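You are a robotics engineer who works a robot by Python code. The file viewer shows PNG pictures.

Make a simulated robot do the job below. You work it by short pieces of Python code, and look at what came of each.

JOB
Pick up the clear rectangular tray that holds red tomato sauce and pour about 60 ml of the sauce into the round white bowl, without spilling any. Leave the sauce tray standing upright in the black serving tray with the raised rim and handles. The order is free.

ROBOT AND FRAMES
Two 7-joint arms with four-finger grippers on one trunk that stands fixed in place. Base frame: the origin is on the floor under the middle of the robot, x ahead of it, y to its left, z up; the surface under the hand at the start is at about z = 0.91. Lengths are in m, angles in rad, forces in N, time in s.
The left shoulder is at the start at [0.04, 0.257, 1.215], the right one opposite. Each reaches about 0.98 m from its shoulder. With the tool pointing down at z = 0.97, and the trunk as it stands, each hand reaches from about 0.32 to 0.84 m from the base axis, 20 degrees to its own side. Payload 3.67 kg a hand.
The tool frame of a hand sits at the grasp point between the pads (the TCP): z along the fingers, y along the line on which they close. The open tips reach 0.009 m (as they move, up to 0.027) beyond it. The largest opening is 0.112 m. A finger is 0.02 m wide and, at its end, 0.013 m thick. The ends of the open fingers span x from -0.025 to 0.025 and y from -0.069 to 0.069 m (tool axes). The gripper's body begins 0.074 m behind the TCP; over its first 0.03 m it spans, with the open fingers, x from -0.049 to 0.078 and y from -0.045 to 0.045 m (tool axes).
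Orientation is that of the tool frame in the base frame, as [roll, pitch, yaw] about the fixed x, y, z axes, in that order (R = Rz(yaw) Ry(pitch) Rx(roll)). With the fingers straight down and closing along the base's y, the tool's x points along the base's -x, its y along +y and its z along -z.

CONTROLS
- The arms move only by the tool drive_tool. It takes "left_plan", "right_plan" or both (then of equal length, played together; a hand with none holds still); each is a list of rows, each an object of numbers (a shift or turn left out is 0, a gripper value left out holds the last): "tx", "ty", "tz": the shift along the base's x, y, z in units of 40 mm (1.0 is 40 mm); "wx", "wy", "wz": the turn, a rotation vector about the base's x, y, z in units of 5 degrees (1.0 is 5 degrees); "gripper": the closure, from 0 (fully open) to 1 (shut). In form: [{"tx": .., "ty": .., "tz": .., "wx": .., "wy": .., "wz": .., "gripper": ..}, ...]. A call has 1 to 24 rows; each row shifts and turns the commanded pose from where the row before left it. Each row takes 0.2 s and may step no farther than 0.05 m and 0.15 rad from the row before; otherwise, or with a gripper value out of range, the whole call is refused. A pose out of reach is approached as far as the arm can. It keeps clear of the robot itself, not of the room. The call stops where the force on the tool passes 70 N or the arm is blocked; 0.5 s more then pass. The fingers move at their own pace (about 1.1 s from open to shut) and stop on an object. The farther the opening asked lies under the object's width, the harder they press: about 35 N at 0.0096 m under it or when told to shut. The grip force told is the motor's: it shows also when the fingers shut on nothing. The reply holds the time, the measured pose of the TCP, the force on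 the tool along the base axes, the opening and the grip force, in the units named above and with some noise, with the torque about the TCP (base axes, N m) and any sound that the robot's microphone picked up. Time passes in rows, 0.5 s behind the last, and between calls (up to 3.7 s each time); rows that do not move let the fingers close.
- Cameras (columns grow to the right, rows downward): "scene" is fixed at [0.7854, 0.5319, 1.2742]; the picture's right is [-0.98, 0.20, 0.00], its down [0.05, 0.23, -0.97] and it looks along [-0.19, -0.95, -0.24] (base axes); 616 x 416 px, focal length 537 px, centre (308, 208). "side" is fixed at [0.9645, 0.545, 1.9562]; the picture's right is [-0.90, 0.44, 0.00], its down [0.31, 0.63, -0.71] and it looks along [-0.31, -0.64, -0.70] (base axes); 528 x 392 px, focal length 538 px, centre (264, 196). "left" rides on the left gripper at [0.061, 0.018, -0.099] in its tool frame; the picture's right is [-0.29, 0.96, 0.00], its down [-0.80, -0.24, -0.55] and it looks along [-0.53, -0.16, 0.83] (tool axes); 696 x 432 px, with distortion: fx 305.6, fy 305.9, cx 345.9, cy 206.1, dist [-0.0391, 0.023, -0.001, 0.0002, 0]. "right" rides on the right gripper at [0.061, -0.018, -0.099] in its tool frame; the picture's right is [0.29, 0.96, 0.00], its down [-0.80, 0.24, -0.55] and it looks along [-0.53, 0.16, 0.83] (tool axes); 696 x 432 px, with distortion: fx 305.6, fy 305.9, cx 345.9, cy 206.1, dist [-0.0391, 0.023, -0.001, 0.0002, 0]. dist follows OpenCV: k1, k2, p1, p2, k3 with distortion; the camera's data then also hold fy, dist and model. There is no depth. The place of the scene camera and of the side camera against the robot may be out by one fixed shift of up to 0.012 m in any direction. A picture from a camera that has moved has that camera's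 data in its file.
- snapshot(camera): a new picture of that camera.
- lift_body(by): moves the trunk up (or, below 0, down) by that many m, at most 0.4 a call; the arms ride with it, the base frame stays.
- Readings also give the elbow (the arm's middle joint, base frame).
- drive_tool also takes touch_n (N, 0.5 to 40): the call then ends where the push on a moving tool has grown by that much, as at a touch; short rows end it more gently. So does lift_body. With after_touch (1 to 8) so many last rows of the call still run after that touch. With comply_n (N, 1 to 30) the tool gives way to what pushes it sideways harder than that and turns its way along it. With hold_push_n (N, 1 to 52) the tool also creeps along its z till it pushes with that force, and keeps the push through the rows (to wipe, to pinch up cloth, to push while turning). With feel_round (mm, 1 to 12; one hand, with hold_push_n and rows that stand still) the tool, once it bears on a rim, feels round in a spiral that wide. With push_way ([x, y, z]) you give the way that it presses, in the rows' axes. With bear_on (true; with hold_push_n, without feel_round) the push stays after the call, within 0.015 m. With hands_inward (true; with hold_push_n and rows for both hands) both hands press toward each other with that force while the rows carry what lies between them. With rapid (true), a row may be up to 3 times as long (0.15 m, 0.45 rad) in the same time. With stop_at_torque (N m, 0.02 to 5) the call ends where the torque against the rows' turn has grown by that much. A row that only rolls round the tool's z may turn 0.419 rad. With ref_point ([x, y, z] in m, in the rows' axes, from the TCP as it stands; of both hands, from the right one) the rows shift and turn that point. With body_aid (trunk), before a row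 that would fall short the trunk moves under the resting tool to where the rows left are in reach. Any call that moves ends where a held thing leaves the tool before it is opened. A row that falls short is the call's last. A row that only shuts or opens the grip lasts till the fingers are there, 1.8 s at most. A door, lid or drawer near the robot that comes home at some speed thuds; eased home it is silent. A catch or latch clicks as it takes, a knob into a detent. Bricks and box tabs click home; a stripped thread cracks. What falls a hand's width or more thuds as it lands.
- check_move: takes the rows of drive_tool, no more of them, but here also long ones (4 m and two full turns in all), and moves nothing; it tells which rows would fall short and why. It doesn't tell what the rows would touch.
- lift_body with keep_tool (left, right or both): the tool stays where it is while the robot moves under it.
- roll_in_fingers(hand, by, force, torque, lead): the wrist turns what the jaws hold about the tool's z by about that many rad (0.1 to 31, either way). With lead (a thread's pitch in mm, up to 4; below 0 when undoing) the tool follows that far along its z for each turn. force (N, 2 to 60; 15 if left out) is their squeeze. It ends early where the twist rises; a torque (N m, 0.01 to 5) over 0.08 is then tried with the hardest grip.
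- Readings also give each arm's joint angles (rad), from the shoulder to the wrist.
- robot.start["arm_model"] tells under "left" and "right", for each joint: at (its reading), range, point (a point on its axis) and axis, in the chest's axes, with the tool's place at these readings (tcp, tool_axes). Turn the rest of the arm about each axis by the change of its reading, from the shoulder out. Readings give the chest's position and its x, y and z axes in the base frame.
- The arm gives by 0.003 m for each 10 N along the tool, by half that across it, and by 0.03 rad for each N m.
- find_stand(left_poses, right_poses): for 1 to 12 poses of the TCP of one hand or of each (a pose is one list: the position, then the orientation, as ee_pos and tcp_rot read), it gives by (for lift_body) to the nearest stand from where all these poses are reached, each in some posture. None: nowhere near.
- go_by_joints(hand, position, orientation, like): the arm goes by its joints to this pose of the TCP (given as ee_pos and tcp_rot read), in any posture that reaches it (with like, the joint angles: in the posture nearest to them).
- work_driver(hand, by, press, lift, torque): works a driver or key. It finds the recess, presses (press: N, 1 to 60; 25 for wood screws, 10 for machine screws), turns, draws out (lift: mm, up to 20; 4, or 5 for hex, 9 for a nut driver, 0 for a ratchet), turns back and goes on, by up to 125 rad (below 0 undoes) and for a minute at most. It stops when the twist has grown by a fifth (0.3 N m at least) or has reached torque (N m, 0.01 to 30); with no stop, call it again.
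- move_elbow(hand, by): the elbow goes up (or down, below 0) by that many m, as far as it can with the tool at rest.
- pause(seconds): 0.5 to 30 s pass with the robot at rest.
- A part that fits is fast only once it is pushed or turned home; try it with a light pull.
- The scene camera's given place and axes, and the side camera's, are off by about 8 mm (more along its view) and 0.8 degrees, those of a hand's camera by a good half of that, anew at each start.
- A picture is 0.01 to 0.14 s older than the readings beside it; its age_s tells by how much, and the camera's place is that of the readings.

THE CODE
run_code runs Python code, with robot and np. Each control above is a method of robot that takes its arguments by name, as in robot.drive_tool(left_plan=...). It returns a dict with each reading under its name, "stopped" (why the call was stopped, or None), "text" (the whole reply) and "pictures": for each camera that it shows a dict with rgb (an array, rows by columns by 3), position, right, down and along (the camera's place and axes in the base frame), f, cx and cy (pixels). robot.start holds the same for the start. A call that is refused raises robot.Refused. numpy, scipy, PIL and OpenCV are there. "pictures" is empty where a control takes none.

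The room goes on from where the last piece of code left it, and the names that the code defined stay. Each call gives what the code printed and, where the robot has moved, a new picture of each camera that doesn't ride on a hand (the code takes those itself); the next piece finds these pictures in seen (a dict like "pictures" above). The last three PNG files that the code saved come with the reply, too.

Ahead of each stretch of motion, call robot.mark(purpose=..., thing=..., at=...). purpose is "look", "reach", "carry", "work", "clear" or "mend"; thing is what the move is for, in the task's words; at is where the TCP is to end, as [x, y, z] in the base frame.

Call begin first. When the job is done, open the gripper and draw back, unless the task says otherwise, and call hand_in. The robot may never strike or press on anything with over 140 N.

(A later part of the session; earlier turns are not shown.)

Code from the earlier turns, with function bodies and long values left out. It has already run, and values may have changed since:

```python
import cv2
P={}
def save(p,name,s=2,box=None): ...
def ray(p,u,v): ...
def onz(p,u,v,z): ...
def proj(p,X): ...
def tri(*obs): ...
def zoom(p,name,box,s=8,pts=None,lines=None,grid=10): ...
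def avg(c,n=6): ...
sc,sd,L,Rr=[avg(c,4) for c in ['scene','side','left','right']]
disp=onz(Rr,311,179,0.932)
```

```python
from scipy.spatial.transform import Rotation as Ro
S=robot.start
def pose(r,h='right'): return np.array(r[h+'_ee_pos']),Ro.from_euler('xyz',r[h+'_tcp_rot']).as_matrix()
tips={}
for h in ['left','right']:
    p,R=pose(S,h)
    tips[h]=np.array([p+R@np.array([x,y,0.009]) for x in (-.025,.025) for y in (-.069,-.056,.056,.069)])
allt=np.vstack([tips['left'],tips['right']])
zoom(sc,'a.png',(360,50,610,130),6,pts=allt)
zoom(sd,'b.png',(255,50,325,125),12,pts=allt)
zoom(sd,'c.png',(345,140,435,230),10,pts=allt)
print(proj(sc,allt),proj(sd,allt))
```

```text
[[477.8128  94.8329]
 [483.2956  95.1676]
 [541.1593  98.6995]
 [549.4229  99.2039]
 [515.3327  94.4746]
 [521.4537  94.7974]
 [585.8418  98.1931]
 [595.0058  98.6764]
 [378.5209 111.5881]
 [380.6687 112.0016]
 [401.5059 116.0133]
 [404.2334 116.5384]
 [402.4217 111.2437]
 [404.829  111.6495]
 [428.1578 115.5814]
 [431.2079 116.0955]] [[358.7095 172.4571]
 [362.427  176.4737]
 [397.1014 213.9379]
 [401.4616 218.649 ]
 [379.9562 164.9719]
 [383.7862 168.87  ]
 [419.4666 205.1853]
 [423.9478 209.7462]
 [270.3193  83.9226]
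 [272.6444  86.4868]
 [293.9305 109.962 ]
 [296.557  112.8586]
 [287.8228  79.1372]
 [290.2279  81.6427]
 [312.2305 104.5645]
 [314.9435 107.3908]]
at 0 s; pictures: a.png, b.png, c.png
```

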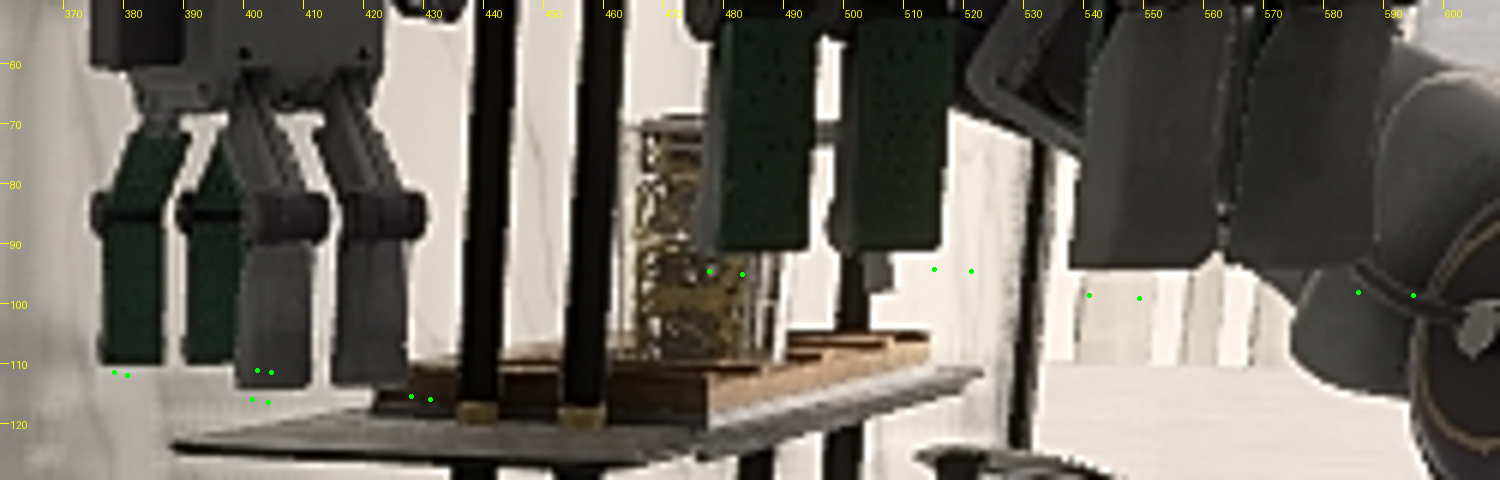

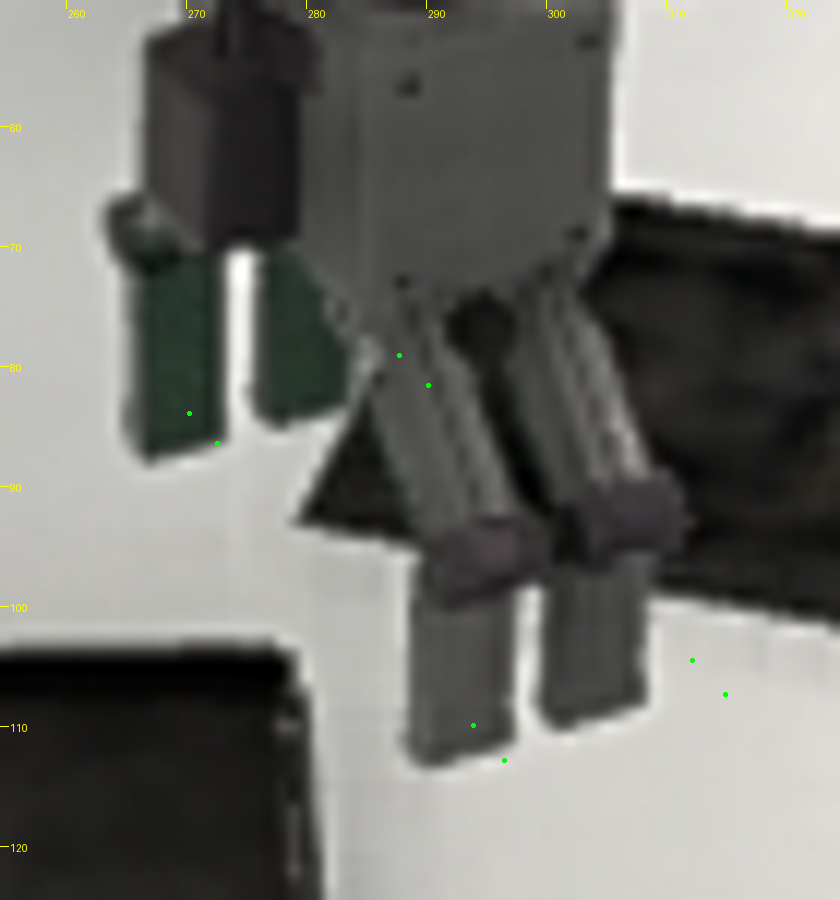

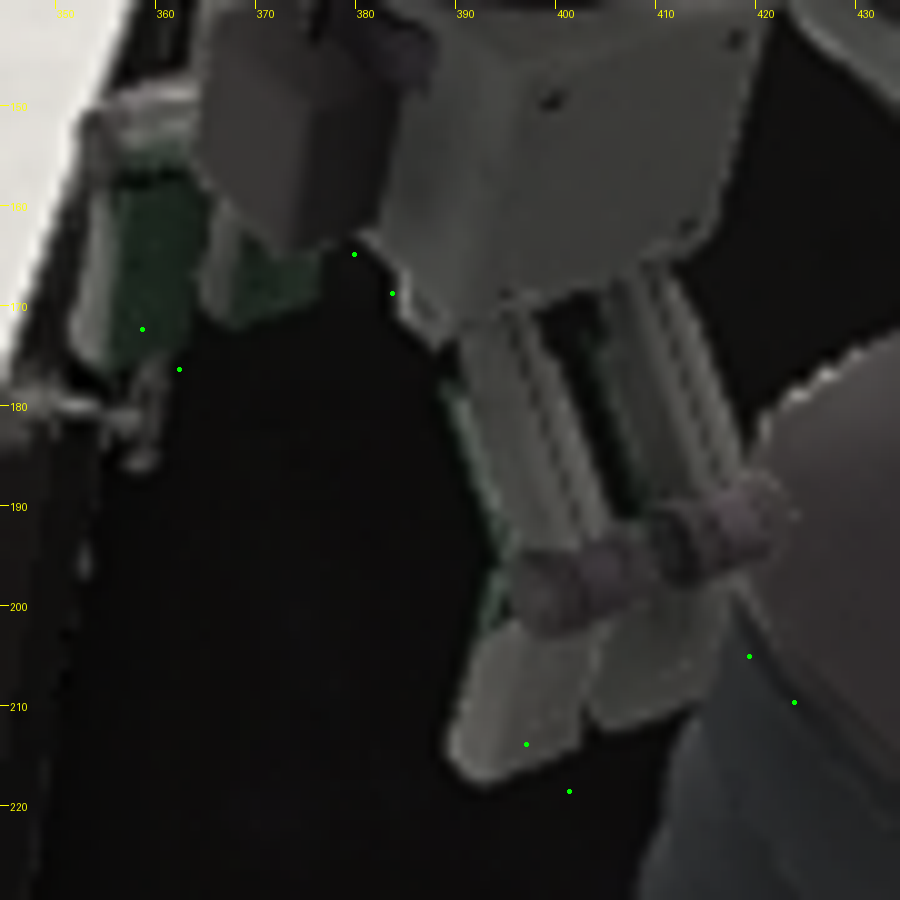

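```python
from scipy.optimize import least_squares
cams0={'sc':sc,'sd':sd,'L':L,'R':Rr}
def adj(p,x):
    q=dict(p); M=Ro.from_rotvec(x[3:6]).as_matrix()
    q['position']=p['position']+x[:3]
    for k in ['right','down','along']: q[k]=M@p[k]
    return q
pl,Rl=pose(S,'left'); pr,Rr_=pose(S,'right')
TL=lambda x,y:pl+Rl@np.array([x,y,.009]); TR=lambda x,y:pr+Rr_@np.array([x,y,.009])
gcp=[('sc',TL(-.025,-.056),(479,91)),('sc',TL(.025,-.056),(516,91)),('sc',TL(-.025,.056),(537.7,94)),
('sc',TR(-.025,-.056),(377,110.2)),('sc',TR(-.005,-.056),(386.7,110.2)),('sc',TR(-.025,.056),(398.7,114)),('sc',TR(.025,.066),(427.3,113.7)),
('sd',TR(-.025,-.056),(266.5,88.2)),('sd',TR(-.005,-.056),(273.4,86.3)),('sd',TR(-.025,.066),(289.7,113.8)),('sd',TR(.025,.066),(308.5,108.3)),
('sd',TL(-.025,-.056),(355,177)),('sd',TL(.025,-.056),(376.3,169.3)),('sd',TL(-.025,.066),(392.5,218.3)),
('R',TR(-.025,.056),(440.3,249.8)),('R',TR(-.005,.056),(459.5,217.8)),('R',TR(.005,.056),(470.5,200)),('R',TR(.025,.056),(494.5,160.5)),
('R',TR(.025,-.056),(208.7,79)),('R',TR(.005,-.056),(207,132)),('R',TR(-.005,-.056),(205.5,155)),('R',TR(-.025,-.056),(204.5,196)),
('L',TL(.025,.056),(467.5,77.5)),('L',TL(.005,.056),(471.7,132)),('L',TL(-.005,.056),(474,157)),('L',TL(-.025,.056),(477,200)),
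('L',TL(.025,-.056),(174,167)),('L',TL(.005,-.056),(200,206)),('L',TL(-.005,-.056),(213,225.5)),('L',TL(-.025,-.056),(234,257)),]
for c,X,uv in gcp: print(c,(proj(cams0[c],X)[0]-uv).round(1),end='; ')
ties={'f+':[('sc',196,314.5),('sd',192.8,309.6),('L',353,293.5)],
'f-':[('sc',264.7,313.3),('sd',232,300.3),('L',347.5,259.3)],
'n-':[('sc',258.5,375.3),('sd',250.3,359.3),('L',435.5,251.2)],
'n+':[('sc',171,378),('sd',207,370.5)],
's1':[('sc',310,296.5),('sd',241.5,252.5),('R',421.5,239.5),('L',251.5,222)],
's2':[('sc',369.5,259.5),('sd',267.5,195.5),('R',363,131.3),('L',124,172)],
's3':[('sc',218,273.5),('sd',169.7,233.5)],
'b1':[('sc',241.5,221.5),('sd',154.5,147)],'b2':[('sc',402.5,231),('sd',281.5,146.5)],'b3':[('sc',269,201.3),('sd',163,104.5)],'b4':[('sc',406.5,208),('sd',279,103)],
't1':[('sc',80.5,265),('sd',83.5,262.8)],'t2':[('sc',135.5,283),('sd',136.5,279.7)],'t3':[('sc',85,302),('sd',116.7,308.7)],'t4':[('sc',30,281),('sd',62.5,289.5)],
'bottle':[('sc',347,129),('sd',214.5,7.5)]}
names=list(ties); cn=list(cams0)
X0=np.array([tri(*[(cams0[c],u,v) for c,u,v in ties[n]])[0] for n in names])
def res(x):
    cs={c:adj(cams0[c],x[6*i:6*i+6]) for i,c in enumerate(cn)}; X=x[24:].reshape(-1,3); r=[]
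    for i,c in enumerate(cn):
        s=(0.008,0.012) if i<2 else (0.003,0.005)
        r+=list(x[6*i:6*i+3]/s[0])+list(x[6*i+3:6*i+6]/s[1])
    for c,Xg,uv in gcp: r+=list((proj(cs[c],Xg)[0]-uv)/(1.0 if c in('sc','sd') else 2.0))
    for n,Xi in zip(names,X):
        for c,u,v in ties[n]: r+=list((proj(cs[c],Xi)[0]-(u,v))/0.8)
    return np.array(r)
sol=least_squares(res,np.r_[np.zeros(24),X0.ravel()],loss='soft_l1')
print('\ncost',sol.cost,len(sol.fun)); print(sol.x[:24].reshape(4,6))
C={c:adj(cams0[c],sol.x[6*i:6*i+6]) for i,c in enumerate(cn)}
camx={c:sol.x[6*i:6*i+6] for i,c in enumerate(cn)}
XP=dict(zip(names,sol.x[24:].reshape(-1,3)))
for n in names: print(n,XP[n],[ (proj(C[c],XP[n])[0]-(u,v)).round(1).tolist() for c,u,v in ties[n]])
for c,X,uv in gcp: print(c,(proj(C[c],X)[0]-uv).round(1),end='; ')
```

```text
sc [4.3 4.2]; sc [5.5 3.8]; sc [3.5 4.7]; sc [3.7 1.8]; sc [3.7 1.7]; sc [2.8 2. ]; sc [3.2 2.3]; sd [ 6.1 -1.7]; sd [ 6.3 -1.8]; sd [ 6.2 -1.6]; sd [ 5.8 -1.6]; sd [ 7.4 -0.5]; sd [ 7.5 -0.4]; sd [ 7.9 -0.7]; R [2.5 9.5]; R [ 3.3 10.4]; R [ 3.5 10.8]; R [ 4.7 11. ]; R [4.2 9. ]; R [2.8 8.9]; R [3. 9.]; R [1.9 8.4]; L [12.5  7.5]; L [11.5  6.3]; L [10.5  4.5]; L [9.7 2.2]; L [19.4  2.9]; L [18.6  3.3]; L [16.8  1.2]; L [16.   0.9]; 
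cost 10.553576917115276 162
[[ 0.006   0.0068 -0.0046 -0.0035 -0.0048 -0.0096]
 [-0.0047  0.0057  0.0009 -0.0008  0.0055 -0.0044]
 [ 0.0048  0.005  -0.0026 -0.0007  0.0016 -0.0013]
 [ 0.0021  0.0019  0.0027  0.0045 -0.0025 -0.004 ]]
f+ [ 0.8027 -0.1002  0.9814] [[-0.0, 0.0], [-0.0, -0.1], [0.1, -0.1]]
f- [ 0.718  -0.0855  0.9812] [[-0.0, 0.1], [-0.0, -0.2], [0.1, -0.0]]
n- [0.7426 0.0588 0.9819] [[0.2, 0.1], [-0.2, -0.1], [0.1, 0.1]]
n+ [0.8279 0.0429 0.9807] [[0.0, -0.0], [-0.0, 0.0]]
s1 [ 0.6286 -0.2331  0.9343] [[-0.2, 0.1], [0.2, 0.1], [0.1, 0.1], [-0.3, -0.0]]
s2 [ 0.4817 -0.383   0.9341] [[-0.4, -0.1], [0.4, 0.5], [-0.0, 0.1], [-0.2, -0.1]]
s3 [ 0.7656 -0.3713  0.9333] [[-0.2, 0.1], [0.2, -0.1]]
b1 [ 0.693  -0.7224  0.9321] [[0.2, -0.0], [-0.2, 0.1]]
b2 [ 0.3466 -0.5576  0.932 ] [[-0.4, 0.1], [0.5, -0.1]]
b3 [ 0.5987 -0.922   0.9326] [[0.1, -0.0], [-0.1, 0.0]]
b4 [ 0.2517 -0.7643  0.9316] [[0.4, -0.1], [-0.6, 0.1]]
t1 [ 0.9822 -0.3301  0.9807] [[-0.2, 0.1], [0.2, -0.2]]
t2 [ 0.8878 -0.2291  0.9811] [[0.1, -0.0], [-0.1, 0.1]]
t3 [ 0.9474 -0.1742  0.9804] [[-0.1, 0.0], [0.1, -0.1]]
t4 [ 1.0419 -0.2757  0.9797] [[0.2, -0.1], [-0.2, 0.2]]
bottle [ 0.3057 -1.1605  1.1059] [[0.1, -0.0], [-0.2, 0.0]]
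sc [0.6 0.4]; sc [ 1.1 -0.1]; sc [-0.9 -0.3]; sc [0.4 0.1]; sc [ 0.3 -0.1]; sc [-0.5 -0.1]; sc [-0.4 -0. ]; sd [ 0.  -0.3]; sd [ 0.2 -0.4]; sd [-0.1 -0.3]; sd [-0.6 -0.2]; sd [0.1 0.5]; sd [0.1 0.6]; sd [0.2 0. ]; R [-0.6  0.3]; R [-0.2  0.7]; R [-0.3  0.8]; R [0.2 0.4]; R [ 0.7 -1. ]; R [-0.1 -0.4]; R [ 0.4 -0.1]; R [-0.3 -0.2]; L [-0.3 -0.5]; L [0.1 1. ]; L [-0.3  0.2]; L [-0.1 -0.4]; L [-0.4 -0.7]; L [1.1 1.1]; L [ 0.3 -0.4]; L [1.2 0.2];
at 0 s; pictures: none, as the robot has not moved
```

```python
c0=np.mean([XP[k] for k in ['f+','f-','n-','n+']],0); fw=(XP['n-']+XP['n+']-XP['f+']-XP['f-']); yaw0=np.arctan2(fw[1],fw[0]); print(c0,np.degrees(yaw0))
T0p=np.array([c0[0],c0[1],0.91]); T0R=Ro.from_euler('z',yaw0).as_matrix()   # tray frame: x forward (away from handle), y left, z up from its base
def rect(a,b,z): return np.array([[a,b,z],[a,-b,z],[-a,-b,z],[-a,b,z],[a,b,z]])
prof=np.array([[-.073,.069],[-.121,.069],[-.139,.012],[-.126,.008],[-.111,.056],[-.073,.056]])
def traylines(p,R,lev=.024):
    Ls=[rect(.073,.0432,.071),rect(.066,.0365,0.001),rect(.067,.037,lev)]
    for y in(-.011,.011): Ls.append(np.array([[x,y,z] for x,z in prof]))
    return [p+l@R.T for l in Ls]
c1=np.mean([XP[k] for k in ['t1','t2','t3','t4']],0); f1=XP['t1']+XP['t4']-XP['t2']-XP['t3']
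T1p=np.array([c1[0],c1[1],.91]);T1R=Ro.from_euler('z',np.arctan2(f1[1],f1[0])).as_matrix()
LL=traylines(T0p,T0R)+traylines(T1p,T1R)
zoom(C['sc'],'a.png',(20,250,280,416),5,lines=LL)
zoom(C['sd'],'b.png',(50,250,275,392),6,lines=LL)
zoom(C['L'],'c.png',(305,215,450,310),8,lines=LL)
rim={'sc':[(236.3,245),(342.5,242),(295,227.5),(290,260),(250,233.5),(320,230),(260,257),(322,256),(270,229.7),(335,235.5)],
'sd':[(179,205),(253.3,203),(218,180.2),(213,233),(190,189.5),(243,188),(190,227.5),(243,222.5)],
'R':[(279.3,240),(409,248),(350,193.3),(347,293.3),(298,204),(388,207),(293,276),(395,272),(320,197.5),(375,285),(320,289)]}
def rb(x): return np.array([np.linalg.norm(onz(C[c],u,v,x[2])[:2]-x[:2])-x[3] for c in rim for u,v in rim[c]])
sb=least_squares(rb,[.635,-.365,.98,.094]); print(sb.x,sb.fun)
dispc=np.array([onz(C['R'],u,v,0.934) for u,v in [(288.7,182),(324,163.5),(332.7,176.5),(297.7,194)]]); print(dispc,dispc.mean(0))
```

```text
[ 0.7728 -0.021   0.9813] 80.16088274508523
[ 0.6391 -0.3634  0.9851  0.0942] [-0.0016  0.0015  0.0023  0.0021 -0.0007  0.0022 -0.0024  0.0019 -0.004  -0.0008 -0.      0.0007  0.0006 -0.0007 -0.0015 -0.0012  0.0016 -0.0029
 -0.0017  0.0008 -0.0005  0.0035  0.003  -0.0011  0.0031 -0.0012 -0.0021 -0.0016  0.0009]
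[[ 0.5836 -0.4618  0.934 ]
 [ 0.5408 -0.4204  0.934 ]
 [ 0.5571 -0.4035  0.934 ]
 [ 0.5998 -0.4453  0.934 ]] [ 0.5703 -0.4328  0.934 ]
at 0 s; pictures: a.png, b.png, c.png
```

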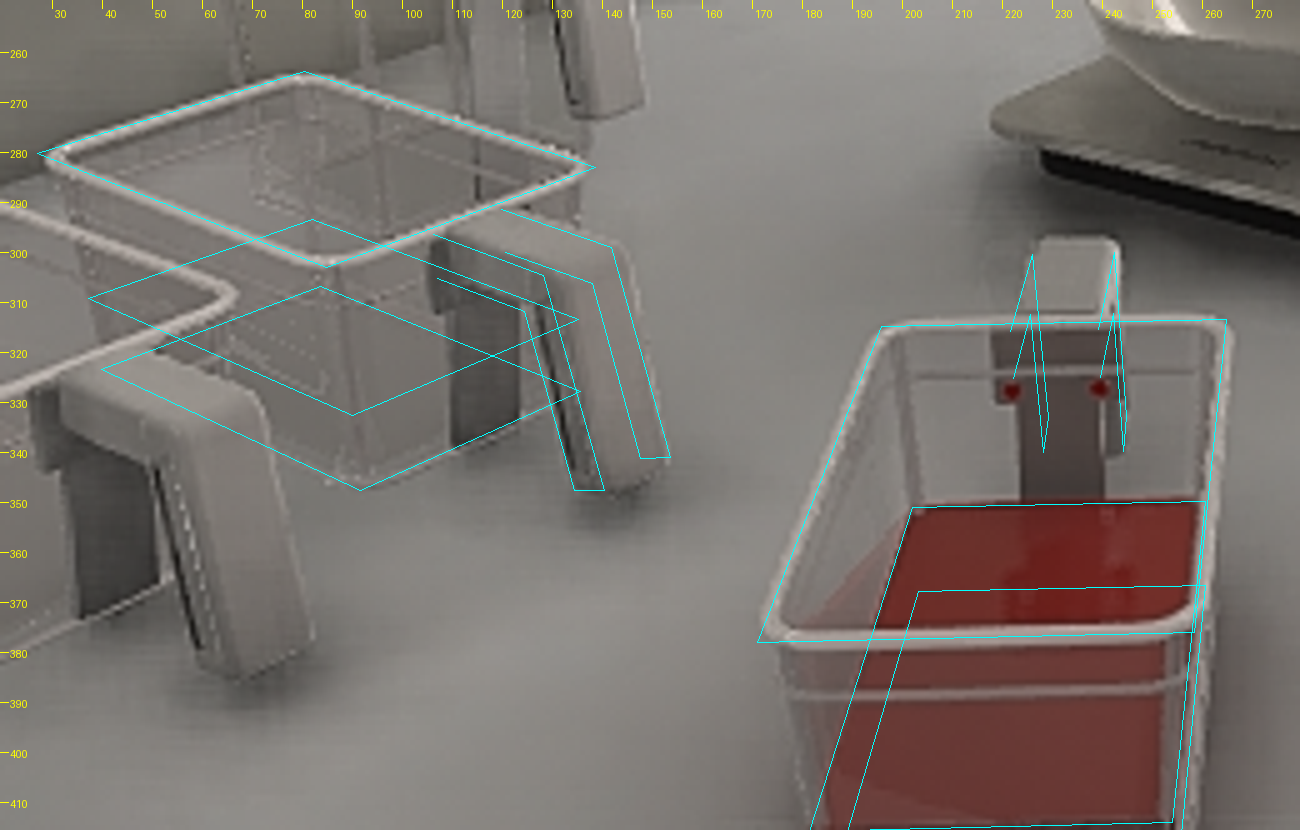

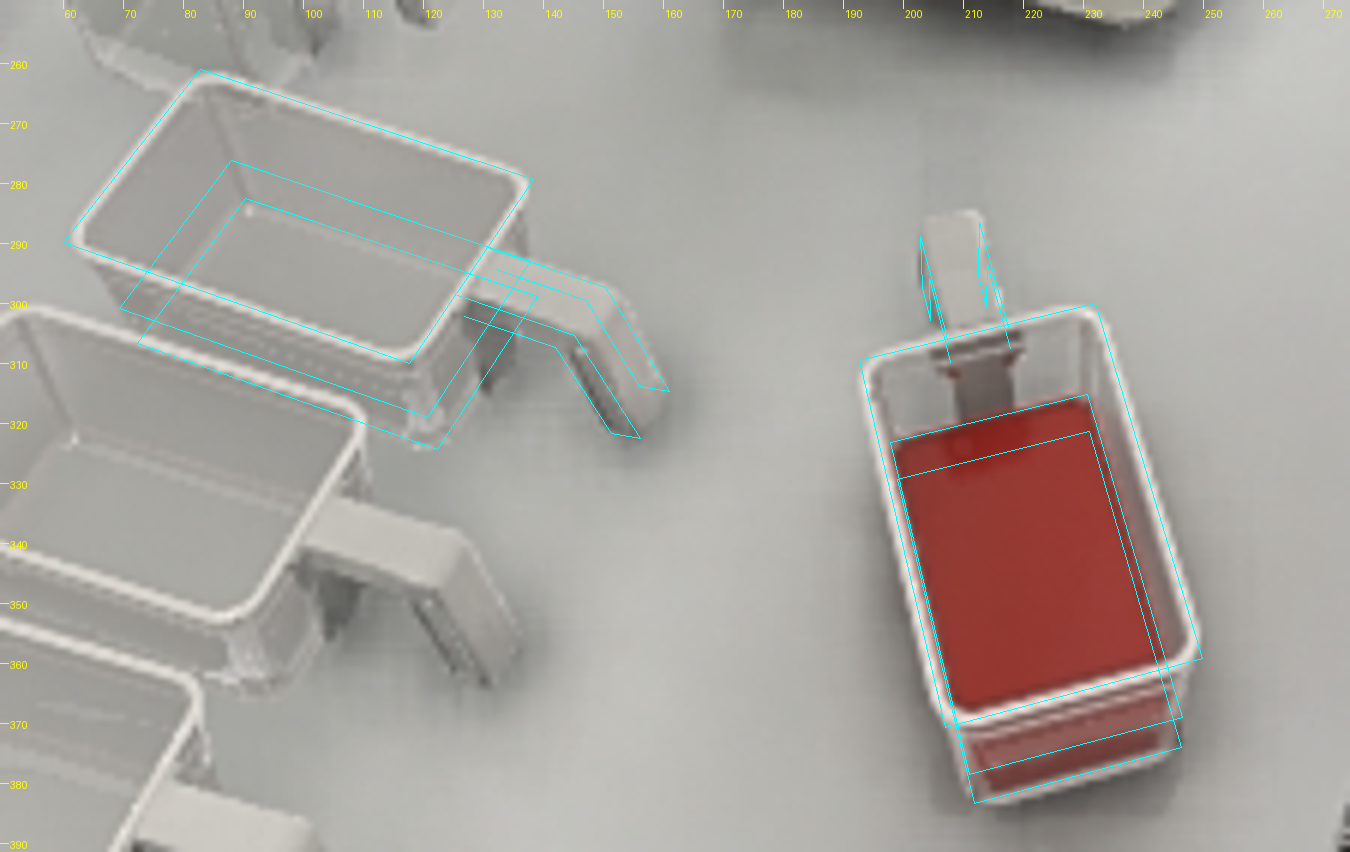

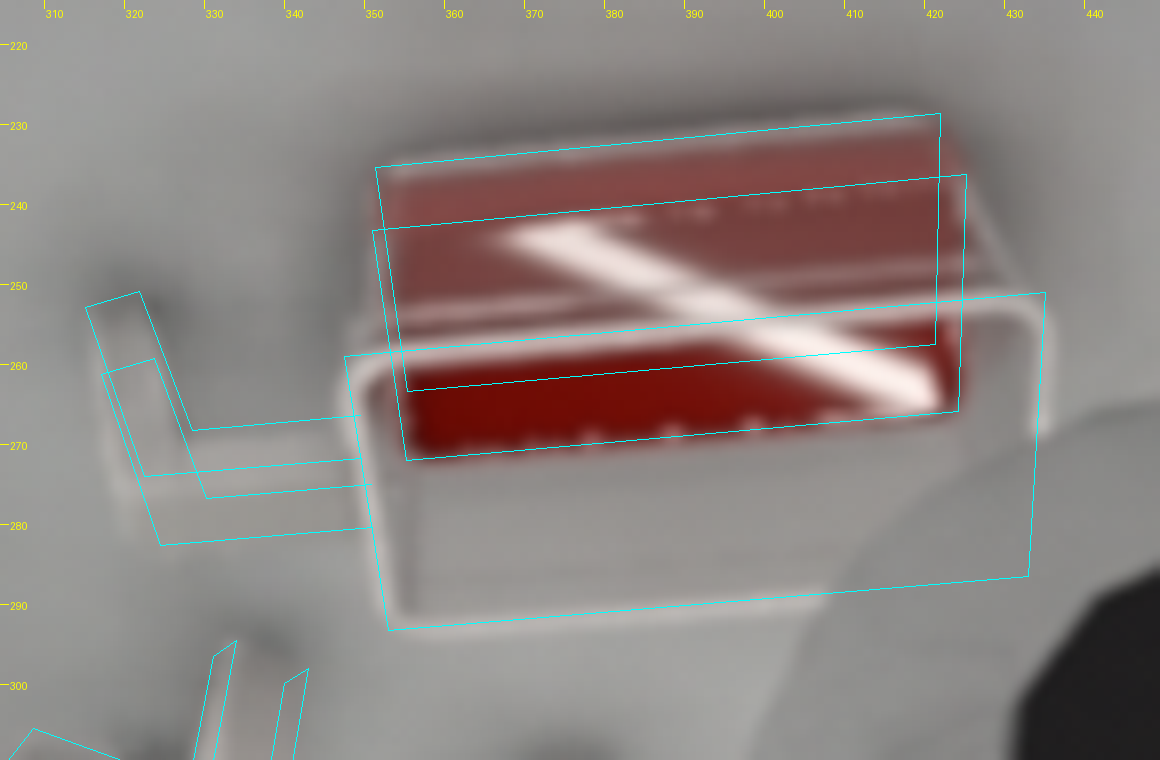

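```python
prof=np.array([[-.073,.069],[-.128,.069],[-.139,.011],[-.125,.008],[-.114,.056],[-.073,.056]])
BC=np.array([0.639,-0.3635]); 
def graspT(al,pt=(-.119,0,.058)):
    a=np.radians(al); Rg=np.array([[-np.cos(a),0,-np.sin(a)],[0,1,0],[np.sin(a),0,-np.cos(a)]]).T
    return np.array(pt),Rg
# static capacity of a box cavity
gx,gy=np.meshgrid(np.linspace(-.067,.067,135),np.linspace(-.037,.037,75))
def tiltR(th,be): # tilt th toward direction be (deg, in tray frame; negative = right)
    b=np.radians(be); return Ro.from_rotvec(np.radians(th)*np.array([-np.sin(b),np.cos(b),0])).as_matrix()
def cap(R,H=.069):
    n=R[2]; lip=min(n@np.array([sx*.067,sy*.037,H]) for sx in(-1,1) for sy in(-1,1))
    return np.clip((lip-n[0]*gx-n[1]*gy)/n[2],0,H).mean()*.134*.074*1e6
for be in [0,-15,-25,-35]: print(be,[(t,round(cap(tiltR(t,be)))) for t in range(30,60,3)])
LIP=np.array([.071,-.041,.072])
def pourpose(yaw,th,be,lipw,al):
    R=Ro.from_euler('z',yaw,degrees=True).as_matrix()@tiltR(th,be); p=np.array(lipw)-R@LIP
    g,Rg=graspT(al); return p,R,p+R@g,R@Rg
# right camera in tool frame (calibrated)
camT={k:Rr_.T@C['R'][k] for k in['right','down','along']}; camT['position']=Rr_.T@(C['R']['position']-pr)
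def rcam(tp,tR,rgb=None):
    q=dict(C['R']); 
    for k in['right','down','along']: q[k]=tR@camT[k]
    q['position']=tp+tR@camT['position']; q['rgb']=np.full((432,696,3),120,np.uint8) if rgb is None else rgb
    return q
def boxpts(x,y,z): return np.array([[a,b,c] for a in x for b in y for c in z])
def render(p,R,tp,tR):
    q=rcam(tp,tR); im=q['rgb']
    def hull(X,col,fill=True):
        h=cv2.convexHull(proj(q,X).astype(np.int32)); (cv2.fillConvexPoly(im,h,col) if fill else cv2.polylines(im,[h],True,col))
    hull(dispc,(255,255,0))
    t=np.linspace(0,6.28,40); hull(np.r_[np.c_[BC[0]+.095*np.cos(t),BC[1]+.095*np.sin(t),t*0+.985],np.c_[BC[0]+.07*np.cos(t),BC[1]+.07*np.sin(t),t*0+.95]],(230,230,230))
    hull(p+np.r_[rect(.073,.0432,.071),rect(.066,.0365,0.001)]@R.T,(200,30,30))
    hull(p+np.array([[x,y,z] for x,z in prof for y in(-.011,.011)])@R.T,(180,180,180))
    for s in(-1,1):
        hull(tp+boxpts((-.025,.025),(s*.0105,s*.025),(-.02,.026))@tR.T,(0,120,0))
        hull(tp+boxpts((-.028,.028),(s*.0105,s*.034),(-.015,-.035))@tR.T,(80,40,80))
        hull(tp+boxpts((-.025,.025),(s*.0105,s*.036),(-.035,-.07))@tR.T,(60,60,60))
    hull(dispc,(255,128,0),False)
    return im
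rows=[]
for be in[-15,-30]:
    row=[]
    for yaw in[25,5,-15]:
        d=np.radians(yaw+be); lipw=np.r_[BC+.015*np.array([np.cos(d),np.sin(d)]),1.04]
        a=pourpose(yaw,45,be,lipw,40); im=render(*a); cv2.putText(im,f'{yaw} {be}',(10,20),0,.6,(255,255,255)); row.append(im)
        e=Ro.from_matrix(a[3]).as_euler('xyz'); r=robot.find_stand(right_poses=[list(a[2])+list(e)]); print(be,yaw,a[2],r['text'])
    rows.append(np.hstack(row))
save(np.vstack(rows),'a.png',0.8)
g,Rg=graspT(40); print(T0p+T0R@g, robot.find_stand(right_poses=[list(T0p+T0R@g)+list(Ro.from_matrix(T0R@Rg).as_euler('xyz'))])['text'])
```

```text
0 [(30, 305), (33, 272), (36, 243), (39, 218), (42, 197), (45, 177), (48, 160), (51, 144), (54, 130), (57, 116)]
-15 [(30, 268), (33, 234), (36, 205), (39, 179), (42, 157), (45, 138), (48, 120), (51, 104), (54, 90), (57, 77)]
-25 [(30, 257), (33, 220), (36, 190), (39, 164), (42, 141), (45, 121), (48, 103), (51, 87), (54, 73), (57, 60)]
-35 [(30, 256), (33, 217), (36, 184), (39, 156), (42, 132), (45, 111), (48, 93), (51, 77), (54, 63), (57, 50)]
-15 25 [ 0.5105 -0.3959  1.1674] by: 0.0
-15 5 [ 0.5072 -0.35    1.1674] by: 0.0
-15 -15 [ 0.5197 -0.3057  1.1674] by: 0.0
-30 25 [ 0.5085 -0.4118  1.1609] by: 0.0
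-30 5 [ 0.4999 -0.3643  1.1609] by: 0.0
-30 -15 [ 0.508  -0.3167  1.1609] by: 0.0
[ 0.7525 -0.1382  0.968 ] by: 0.0
at 0 s; pictures: scene, side, a.png
```

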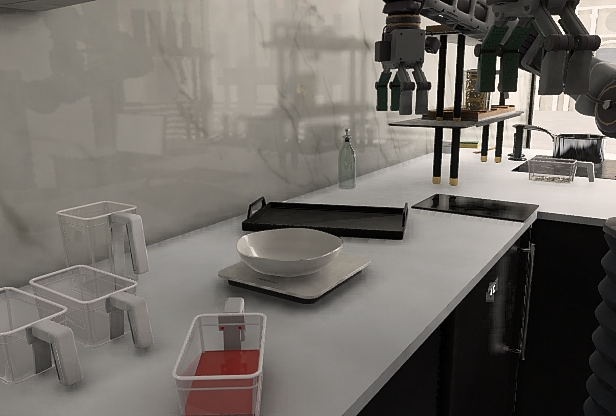

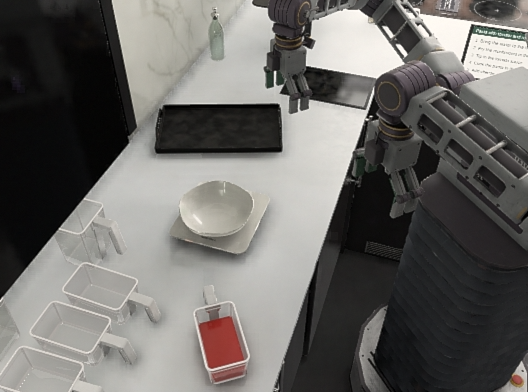

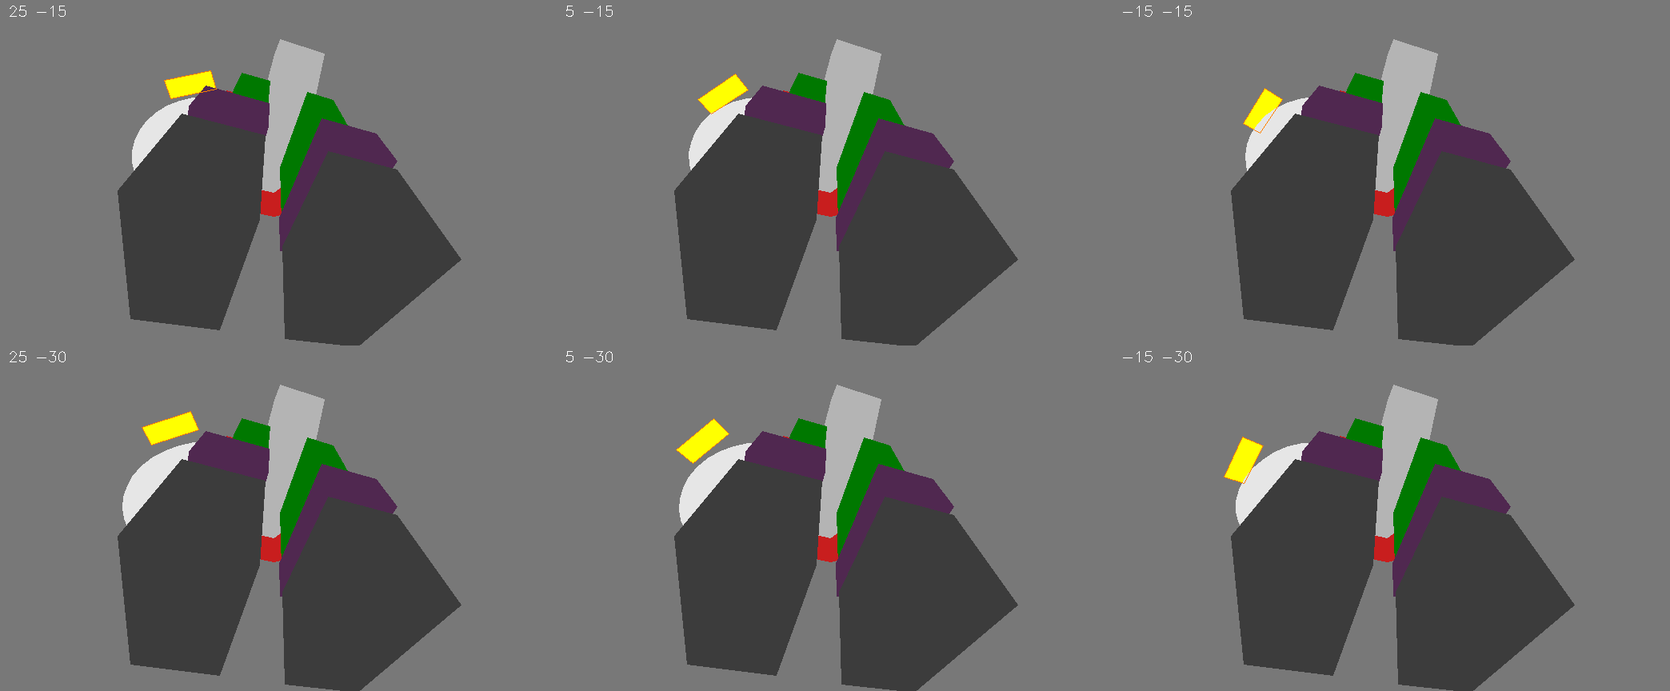

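```python
AM=S['arm_model']['right']; chp=np.array(S['chest position']); chR=np.array(S['chest axes']).T
q0=np.array(AM['at']); rng=np.array(AM['range']); AP=np.array(AM['point']); AX=np.array(AM['axis']); AX/=np.linalg.norm(AX,axis=1)[:,None]
def fk(q,dz=0):
    R=np.eye(3);t=np.zeros(3);pts=[]
    for i in range(7):
        pts.append(R@AP[i]+t)
        M=Ro.from_rotvec(AX[i]*(q[i]-q0[i])).as_matrix(); t=R@(AP[i]-M@AP[i])+t; R=R@M
    off=chp+[0,0,dz]
    return off+chR@(R@np.array(AM['tcp'])+t), chR@R@np.array(AM['tool_axes']).T, off+np.array(pts)@chR.T
print(fk(q0)[:2])
def ik(p,R,qi,ez=None,dz=0,lim=True):
    def f(q):
        a,b,pts=fk(q,dz); r=list((a-p)*100)+list(Ro.from_matrix(b@R.T).as_rotvec()*30)+list((q-qi)*0.02)
        if ez is not None: r.append((pts[3,2]-ez)*10)
        return r
    s=least_squares(f,np.clip(qi,rng[:,0]+1e-3,rng[:,1]-1e-3),bounds=(rng[:,0],rng[:,1]) if lim else (-10,10)); return s.x,np.linalg.norm(s.fun[:6])
flip=np.diag([-1,-1,1.])
for al in[40,55]:
  g,Rg=graspT(al)
  for F,fn in[(np.eye(3),'cam rear'),(flip,'cam front')]:
    d=np.radians(15-30); a=pourpose(15,43,-30,np.r_[BC+.015*np.array([np.cos(d),np.sin(d)]),1.04],al)
    Rp=Ro.from_euler('z',-20,degrees=True).as_matrix(); pp=np.array([.52,-.763,.915])
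    for nm,p,R in[('grasp',T0p+T0R@g,T0R@Rg@F),('pour',a[2],a[3]@F),('place',pp+Rp@g,Rp@Rg@F)]:
        for ez in[1.05,1.15,1.3]:
            q,e=ik(p,R,q0,ez,lim=False); print(al,fn,nm,ez,q.round(2),round(e,3),fk(q)[2][3].round(2), 'OK' if np.all((q>rng[:,0])&(q<rng[:,1])) else 'LIM')
```

```text
(array([ 0.4097, -0.4267,  1.2197]), array([[-1.    , -0.0011,  0.0027],
       [-0.0011,  1.    , -0.0009],
       [-0.0027, -0.0009, -1.    ]]))
40 cam rear grasp 1.05 [-2.16  2.87  2.71  0.99 -1.97  1.57 -4.25] 0.0 [ 0.34 -0.34  1.05] LIM
40 cam rear grasp 1.15 [-1.81  2.59  1.81  0.99 -1.19  1.19 -4.24] 0.0 [ 0.35 -0.41  1.15] LIM
40 cam rear grasp 1.3 [-1.24  2.81  0.55  0.99  0.09  0.93 -4.72] 0.0 [ 0.37 -0.36  1.3 ] LIM
40 cam rear pour 1.05 [-2.35  2.45  3.17  1.77 -1.77  2.42 -2.67] 0.0 [ 0.26 -0.48  1.05] LIM
40 cam rear pour 1.15 [-2.19  1.99  2.71  1.77 -1.37  2.   -2.67] 0.0 [ 0.18 -0.57  1.15] LIM
40 cam rear pour 1.3 [-0.63  1.85  0.84  1.77 -0.98  1.6  -2.85] 0.0 [ 0.13 -0.59  1.3 ] OK
40 cam rear place 1.05 [ 2.39  2.3  -2.13  1.93 -2.07  1.14 -3.07] 0.0 [-0.09 -0.54  1.05] LIM
40 cam rear place 1.15 [ 1.91  2.15 -1.93  1.93 -1.9   0.88 -2.93] 0.0 [-0.11 -0.57  1.15] OK
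40 cam rear place 1.3 [ 1.01  2.1  -1.42  1.93 -1.66  0.48 -2.79] 0.0 [-0.08 -0.58  1.3 ] OK
40 cam front grasp 1.05 [-2.16  2.87  2.71  0.99 -1.97  1.57 -1.11] 0.0 [ 0.34 -0.34  1.05] LIM
40 cam front grasp 1.15 [-1.81  2.59  1.81  0.99 -1.19  1.19 -1.1 ] 0.0 [ 0.35 -0.41  1.15] LIM
40 cam front grasp 1.3 [-1.24  2.81  0.55  0.99  0.09  0.93 -1.58] 0.0 [ 0.37 -0.36  1.3 ] LIM
40 cam front pour 1.05 [-2.35  2.45  3.17  1.77 -1.77  2.42  0.47] 0.0 [ 0.26 -0.48  1.05] LIM
40 cam front pour 1.15 [-2.19  1.99  2.7   1.77 -1.37  2.    0.47] 0.0 [ 0.18 -0.57  1.15] LIM
40 cam front pour 1.3 [-0.63  1.85  0.84  1.77 -0.98  1.6   0.3 ] 0.0 [ 0.13 -0.59  1.3 ] OK
40 cam front place 1.05 [-0.75  0.85  1.02  1.93 -2.07  1.14 -6.21] 0.0 [-0.09 -0.54  1.05] LIM
40 cam front place 1.15 [-1.23  0.99  1.21  1.93 -1.9   0.88 -6.07] 0.0 [-0.11 -0.57  1.15] LIM
40 cam front place 1.3 [-2.13  1.05  1.72  1.93 -1.67  0.48 -5.93] 0.0 [-0.08 -0.58  1.3 ] LIM
55 cam rear grasp 1.05 [-2.18  2.74  2.56  0.98 -1.55  1.37 -4.35] 0.0 [ 0.33 -0.38  1.05] LIM
55 cam rear grasp 1.15 [-1.8   2.53  1.68  0.98 -0.78  1.06 -4.49] 0.0 [ 0.34 -0.43  1.15] LIM
55 cam rear grasp 1.3 [-1.24  2.92  0.21  0.98  0.81  1.07 -5.14] 0.001 [ 0.38 -0.33  1.3 ] LIM
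55 cam rear pour 1.05 [-2.54  2.27  3.26  1.94 -1.7   2.1  -2.68] 0.0 [ 0.2  -0.53  1.05] LIM
55 cam rear pour 1.15 [-2.53  1.86  3.01  1.94 -1.4   1.73 -2.68] 0.0 [ 0.13 -0.59  1.15] LIM
55 cam rear pour 1.3 [ 0.01  1.79  0.21  1.94 -1.03  1.32 -2.83] 0.0 [ 0.07 -0.6   1.3 ] OK
55 cam rear place 1.05 [ 2.26  2.4  -2.12  2.   -2.09  0.77 -3.07] 0.0 [-0.13 -0.52  1.05] LIM
55 cam rear place 1.15 [ 1.85  2.25 -1.99  2.   -2.05  0.52 -2.85] 0.0 [-0.14 -0.55  1.15] OK
55 cam rear place 1.3 [ 1.03  2.14 -1.57  2.   -2.52  0.17 -2.  ] 0.0 [-0.1  -0.57  1.3 ] OK
55 cam front grasp 1.05 [-2.18  2.74  2.56  0.98 -1.54  1.37 -1.2 ] 0.0 [ 0.33 -0.38  1.05] LIM
55 cam front grasp 1.15 [-1.8   2.53  1.68  0.98 -0.78  1.06 -1.35] 0.0 [ 0.34 -0.43  1.15] LIM
55 cam front grasp 1.3 [-1.24  2.92  0.21  0.98  0.81  1.07 -2.  ] 0.0 [ 0.38 -0.33  1.3 ] LIM
55 cam front pour 1.05 [-2.14  3.28 -2.51  1.94  2.77  2.67 -0.74] 0.0 [ 0.35 -0.23  1.05] LIM
55 cam front pour 1.15 [-1.83  3.57 -2.18  1.94  2.06  2.41 -1.23] 0.0 [ 0.37 -0.13  1.15] LIM
55 cam front pour 1.3 [-1.3   3.74 -1.64  1.94  1.62  2.   -1.37] 0.0 [ 0.34 -0.09  1.3 ] LIM
55 cam front place 1.05 [-0.88  0.74  1.02  2.   -2.09  0.77 -6.21] 0.0 [-0.13 -0.52  1.05] LIM
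55 cam front place 1.15 [-1.29  0.89  1.15  2.   -2.05  0.52 -5.99] 0.0 [-0.14 -0.55  1.15] LIM
55 cam front place 1.3 [-2.11  1.    1.57  2.   -2.52  0.17 -5.15] 0.0 [-0.1  -0.57  1.3 ] LIM
at 0 s; pictures: none, as the robot has not moved
```

```python
def row(p0,R0,p1,R1,g=None):
    d=(p1-p0)/0.04; w=np.degrees(Ro.from_matrix(R1@R0.T).as_rotvec())/5
    r=dict(tx=float(d[0]),ty=float(d[1]),tz=float(d[2]),wx=float(w[0]),wy=float(w[1]),wz=float(w[2]))
    if g is not None: r['gripper']=float(g)
    return r
def torows(ps,gs=None): return [row(*ps[i],*ps[i+1],None if gs is None else gs[i]) for i in range(len(ps)-1)]
for al in[40,55]:
    g,Rg=graspT(al); Gp,GR=T0p+T0R@g,T0R@Rg@flip
    print(al,robot.check_move(right_plan=torows([(pr,Rr_),(Gp-0.09*GR[:,2],GR),(Gp,GR)]))['text'])
LIP=np.array([.071,.041,.072])
def render(p,R,tp,tR):
    q=rcam(tp,tR); im=q['rgb']
    def hull(X,col,fill=True):
        X=X[((X-q['position'])@q['along'])>0.01]; q2={k:v for k,v in q.items() if k!='dist'}
        h=cv2.convexHull(proj(q2,X).astype(np.int32)); (cv2.fillConvexPoly(im,h,col) if fill else cv2.polylines(im,[h],True,col))
    hull(dispc,(255,255,0))
    t=np.linspace(0,6.28,40); hull(np.r_[np.c_[BC[0]+.095*np.cos(t),BC[1]+.095*np.sin(t),t*0+.985],np.c_[BC[0]+.07*np.cos(t),BC[1]+.07*np.sin(t),t*0+.95]],(230,230,230))
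    hull(p+np.r_[rect(.073,.0432,.071),rect(.066,.0365,0.001)]@R.T,(0,255,255),False)
    G=boxpts(np.linspace(-.067,.067,20),np.linspace(-.037,.037,12),np.linspace(.002,.07,12))@R.T+p
    hull(G[G[:,2]<(p+R@LIP)[2]],(200,30,30))
    hull(p+np.array([[x,y,z] for x,z in prof for y in(-.011,.011)])@R.T,(180,180,180))
    for s in(-1,1):
        hull(tp+boxpts((-.025,.025),(s*.0105,s*.025),(-.02,.026))@tR.T,(0,120,0))
        hull(tp+boxpts((-.028,.028),(s*.0105,s*.034),(-.015,-.035))@tR.T,(80,40,80))
        hull(tp+boxpts((-.025,.025),(s*.0105,s*.036),(-.035,-.07))@tR.T,(60,60,60))
    hull(dispc,(255,128,0),False)
    return im
rows=[]
for al,be in[(45,30),(45,45),(55,30),(55,45)]:
    rw=[]
    for yaw in[65,80,95]:
        d=np.radians(yaw+be); lipw=np.r_[BC+.015*np.array([np.cos(d),np.sin(d)]),1.04]
        a=list(pourpose(yaw,41,be,lipw,al)); a[3]=a[3]@flip; im=render(*a)[:300]; cv2.putText(im,f'al{al} yaw{yaw} be{be}',(480,20),0,.6,(255,255,255)); rw.append(im)
    rows.append(np.hstack(rw))
save(np.vstack(rows),'a.png',0.8)
```

```text
40 right hand would fall short: row 1, 2 (row 1: joint 1, 2 at its end (1 is at the shoulder); short by 0.018 m and 0.07 rad; another posture of the arm reaches the last pose; with body_aid the robot looks for a place from which the rows are in reach)
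55 right hand would fall short: row 1, 2 (row 1: joint 1, 2 at its end (1 is at the shoulder); short by 0.02 m and 0.087 rad; another posture of the arm reaches the last pose; with body_aid the robot looks for a place from which the rows are in reach)
at 0 s; pictures: scene, side, a.png
```

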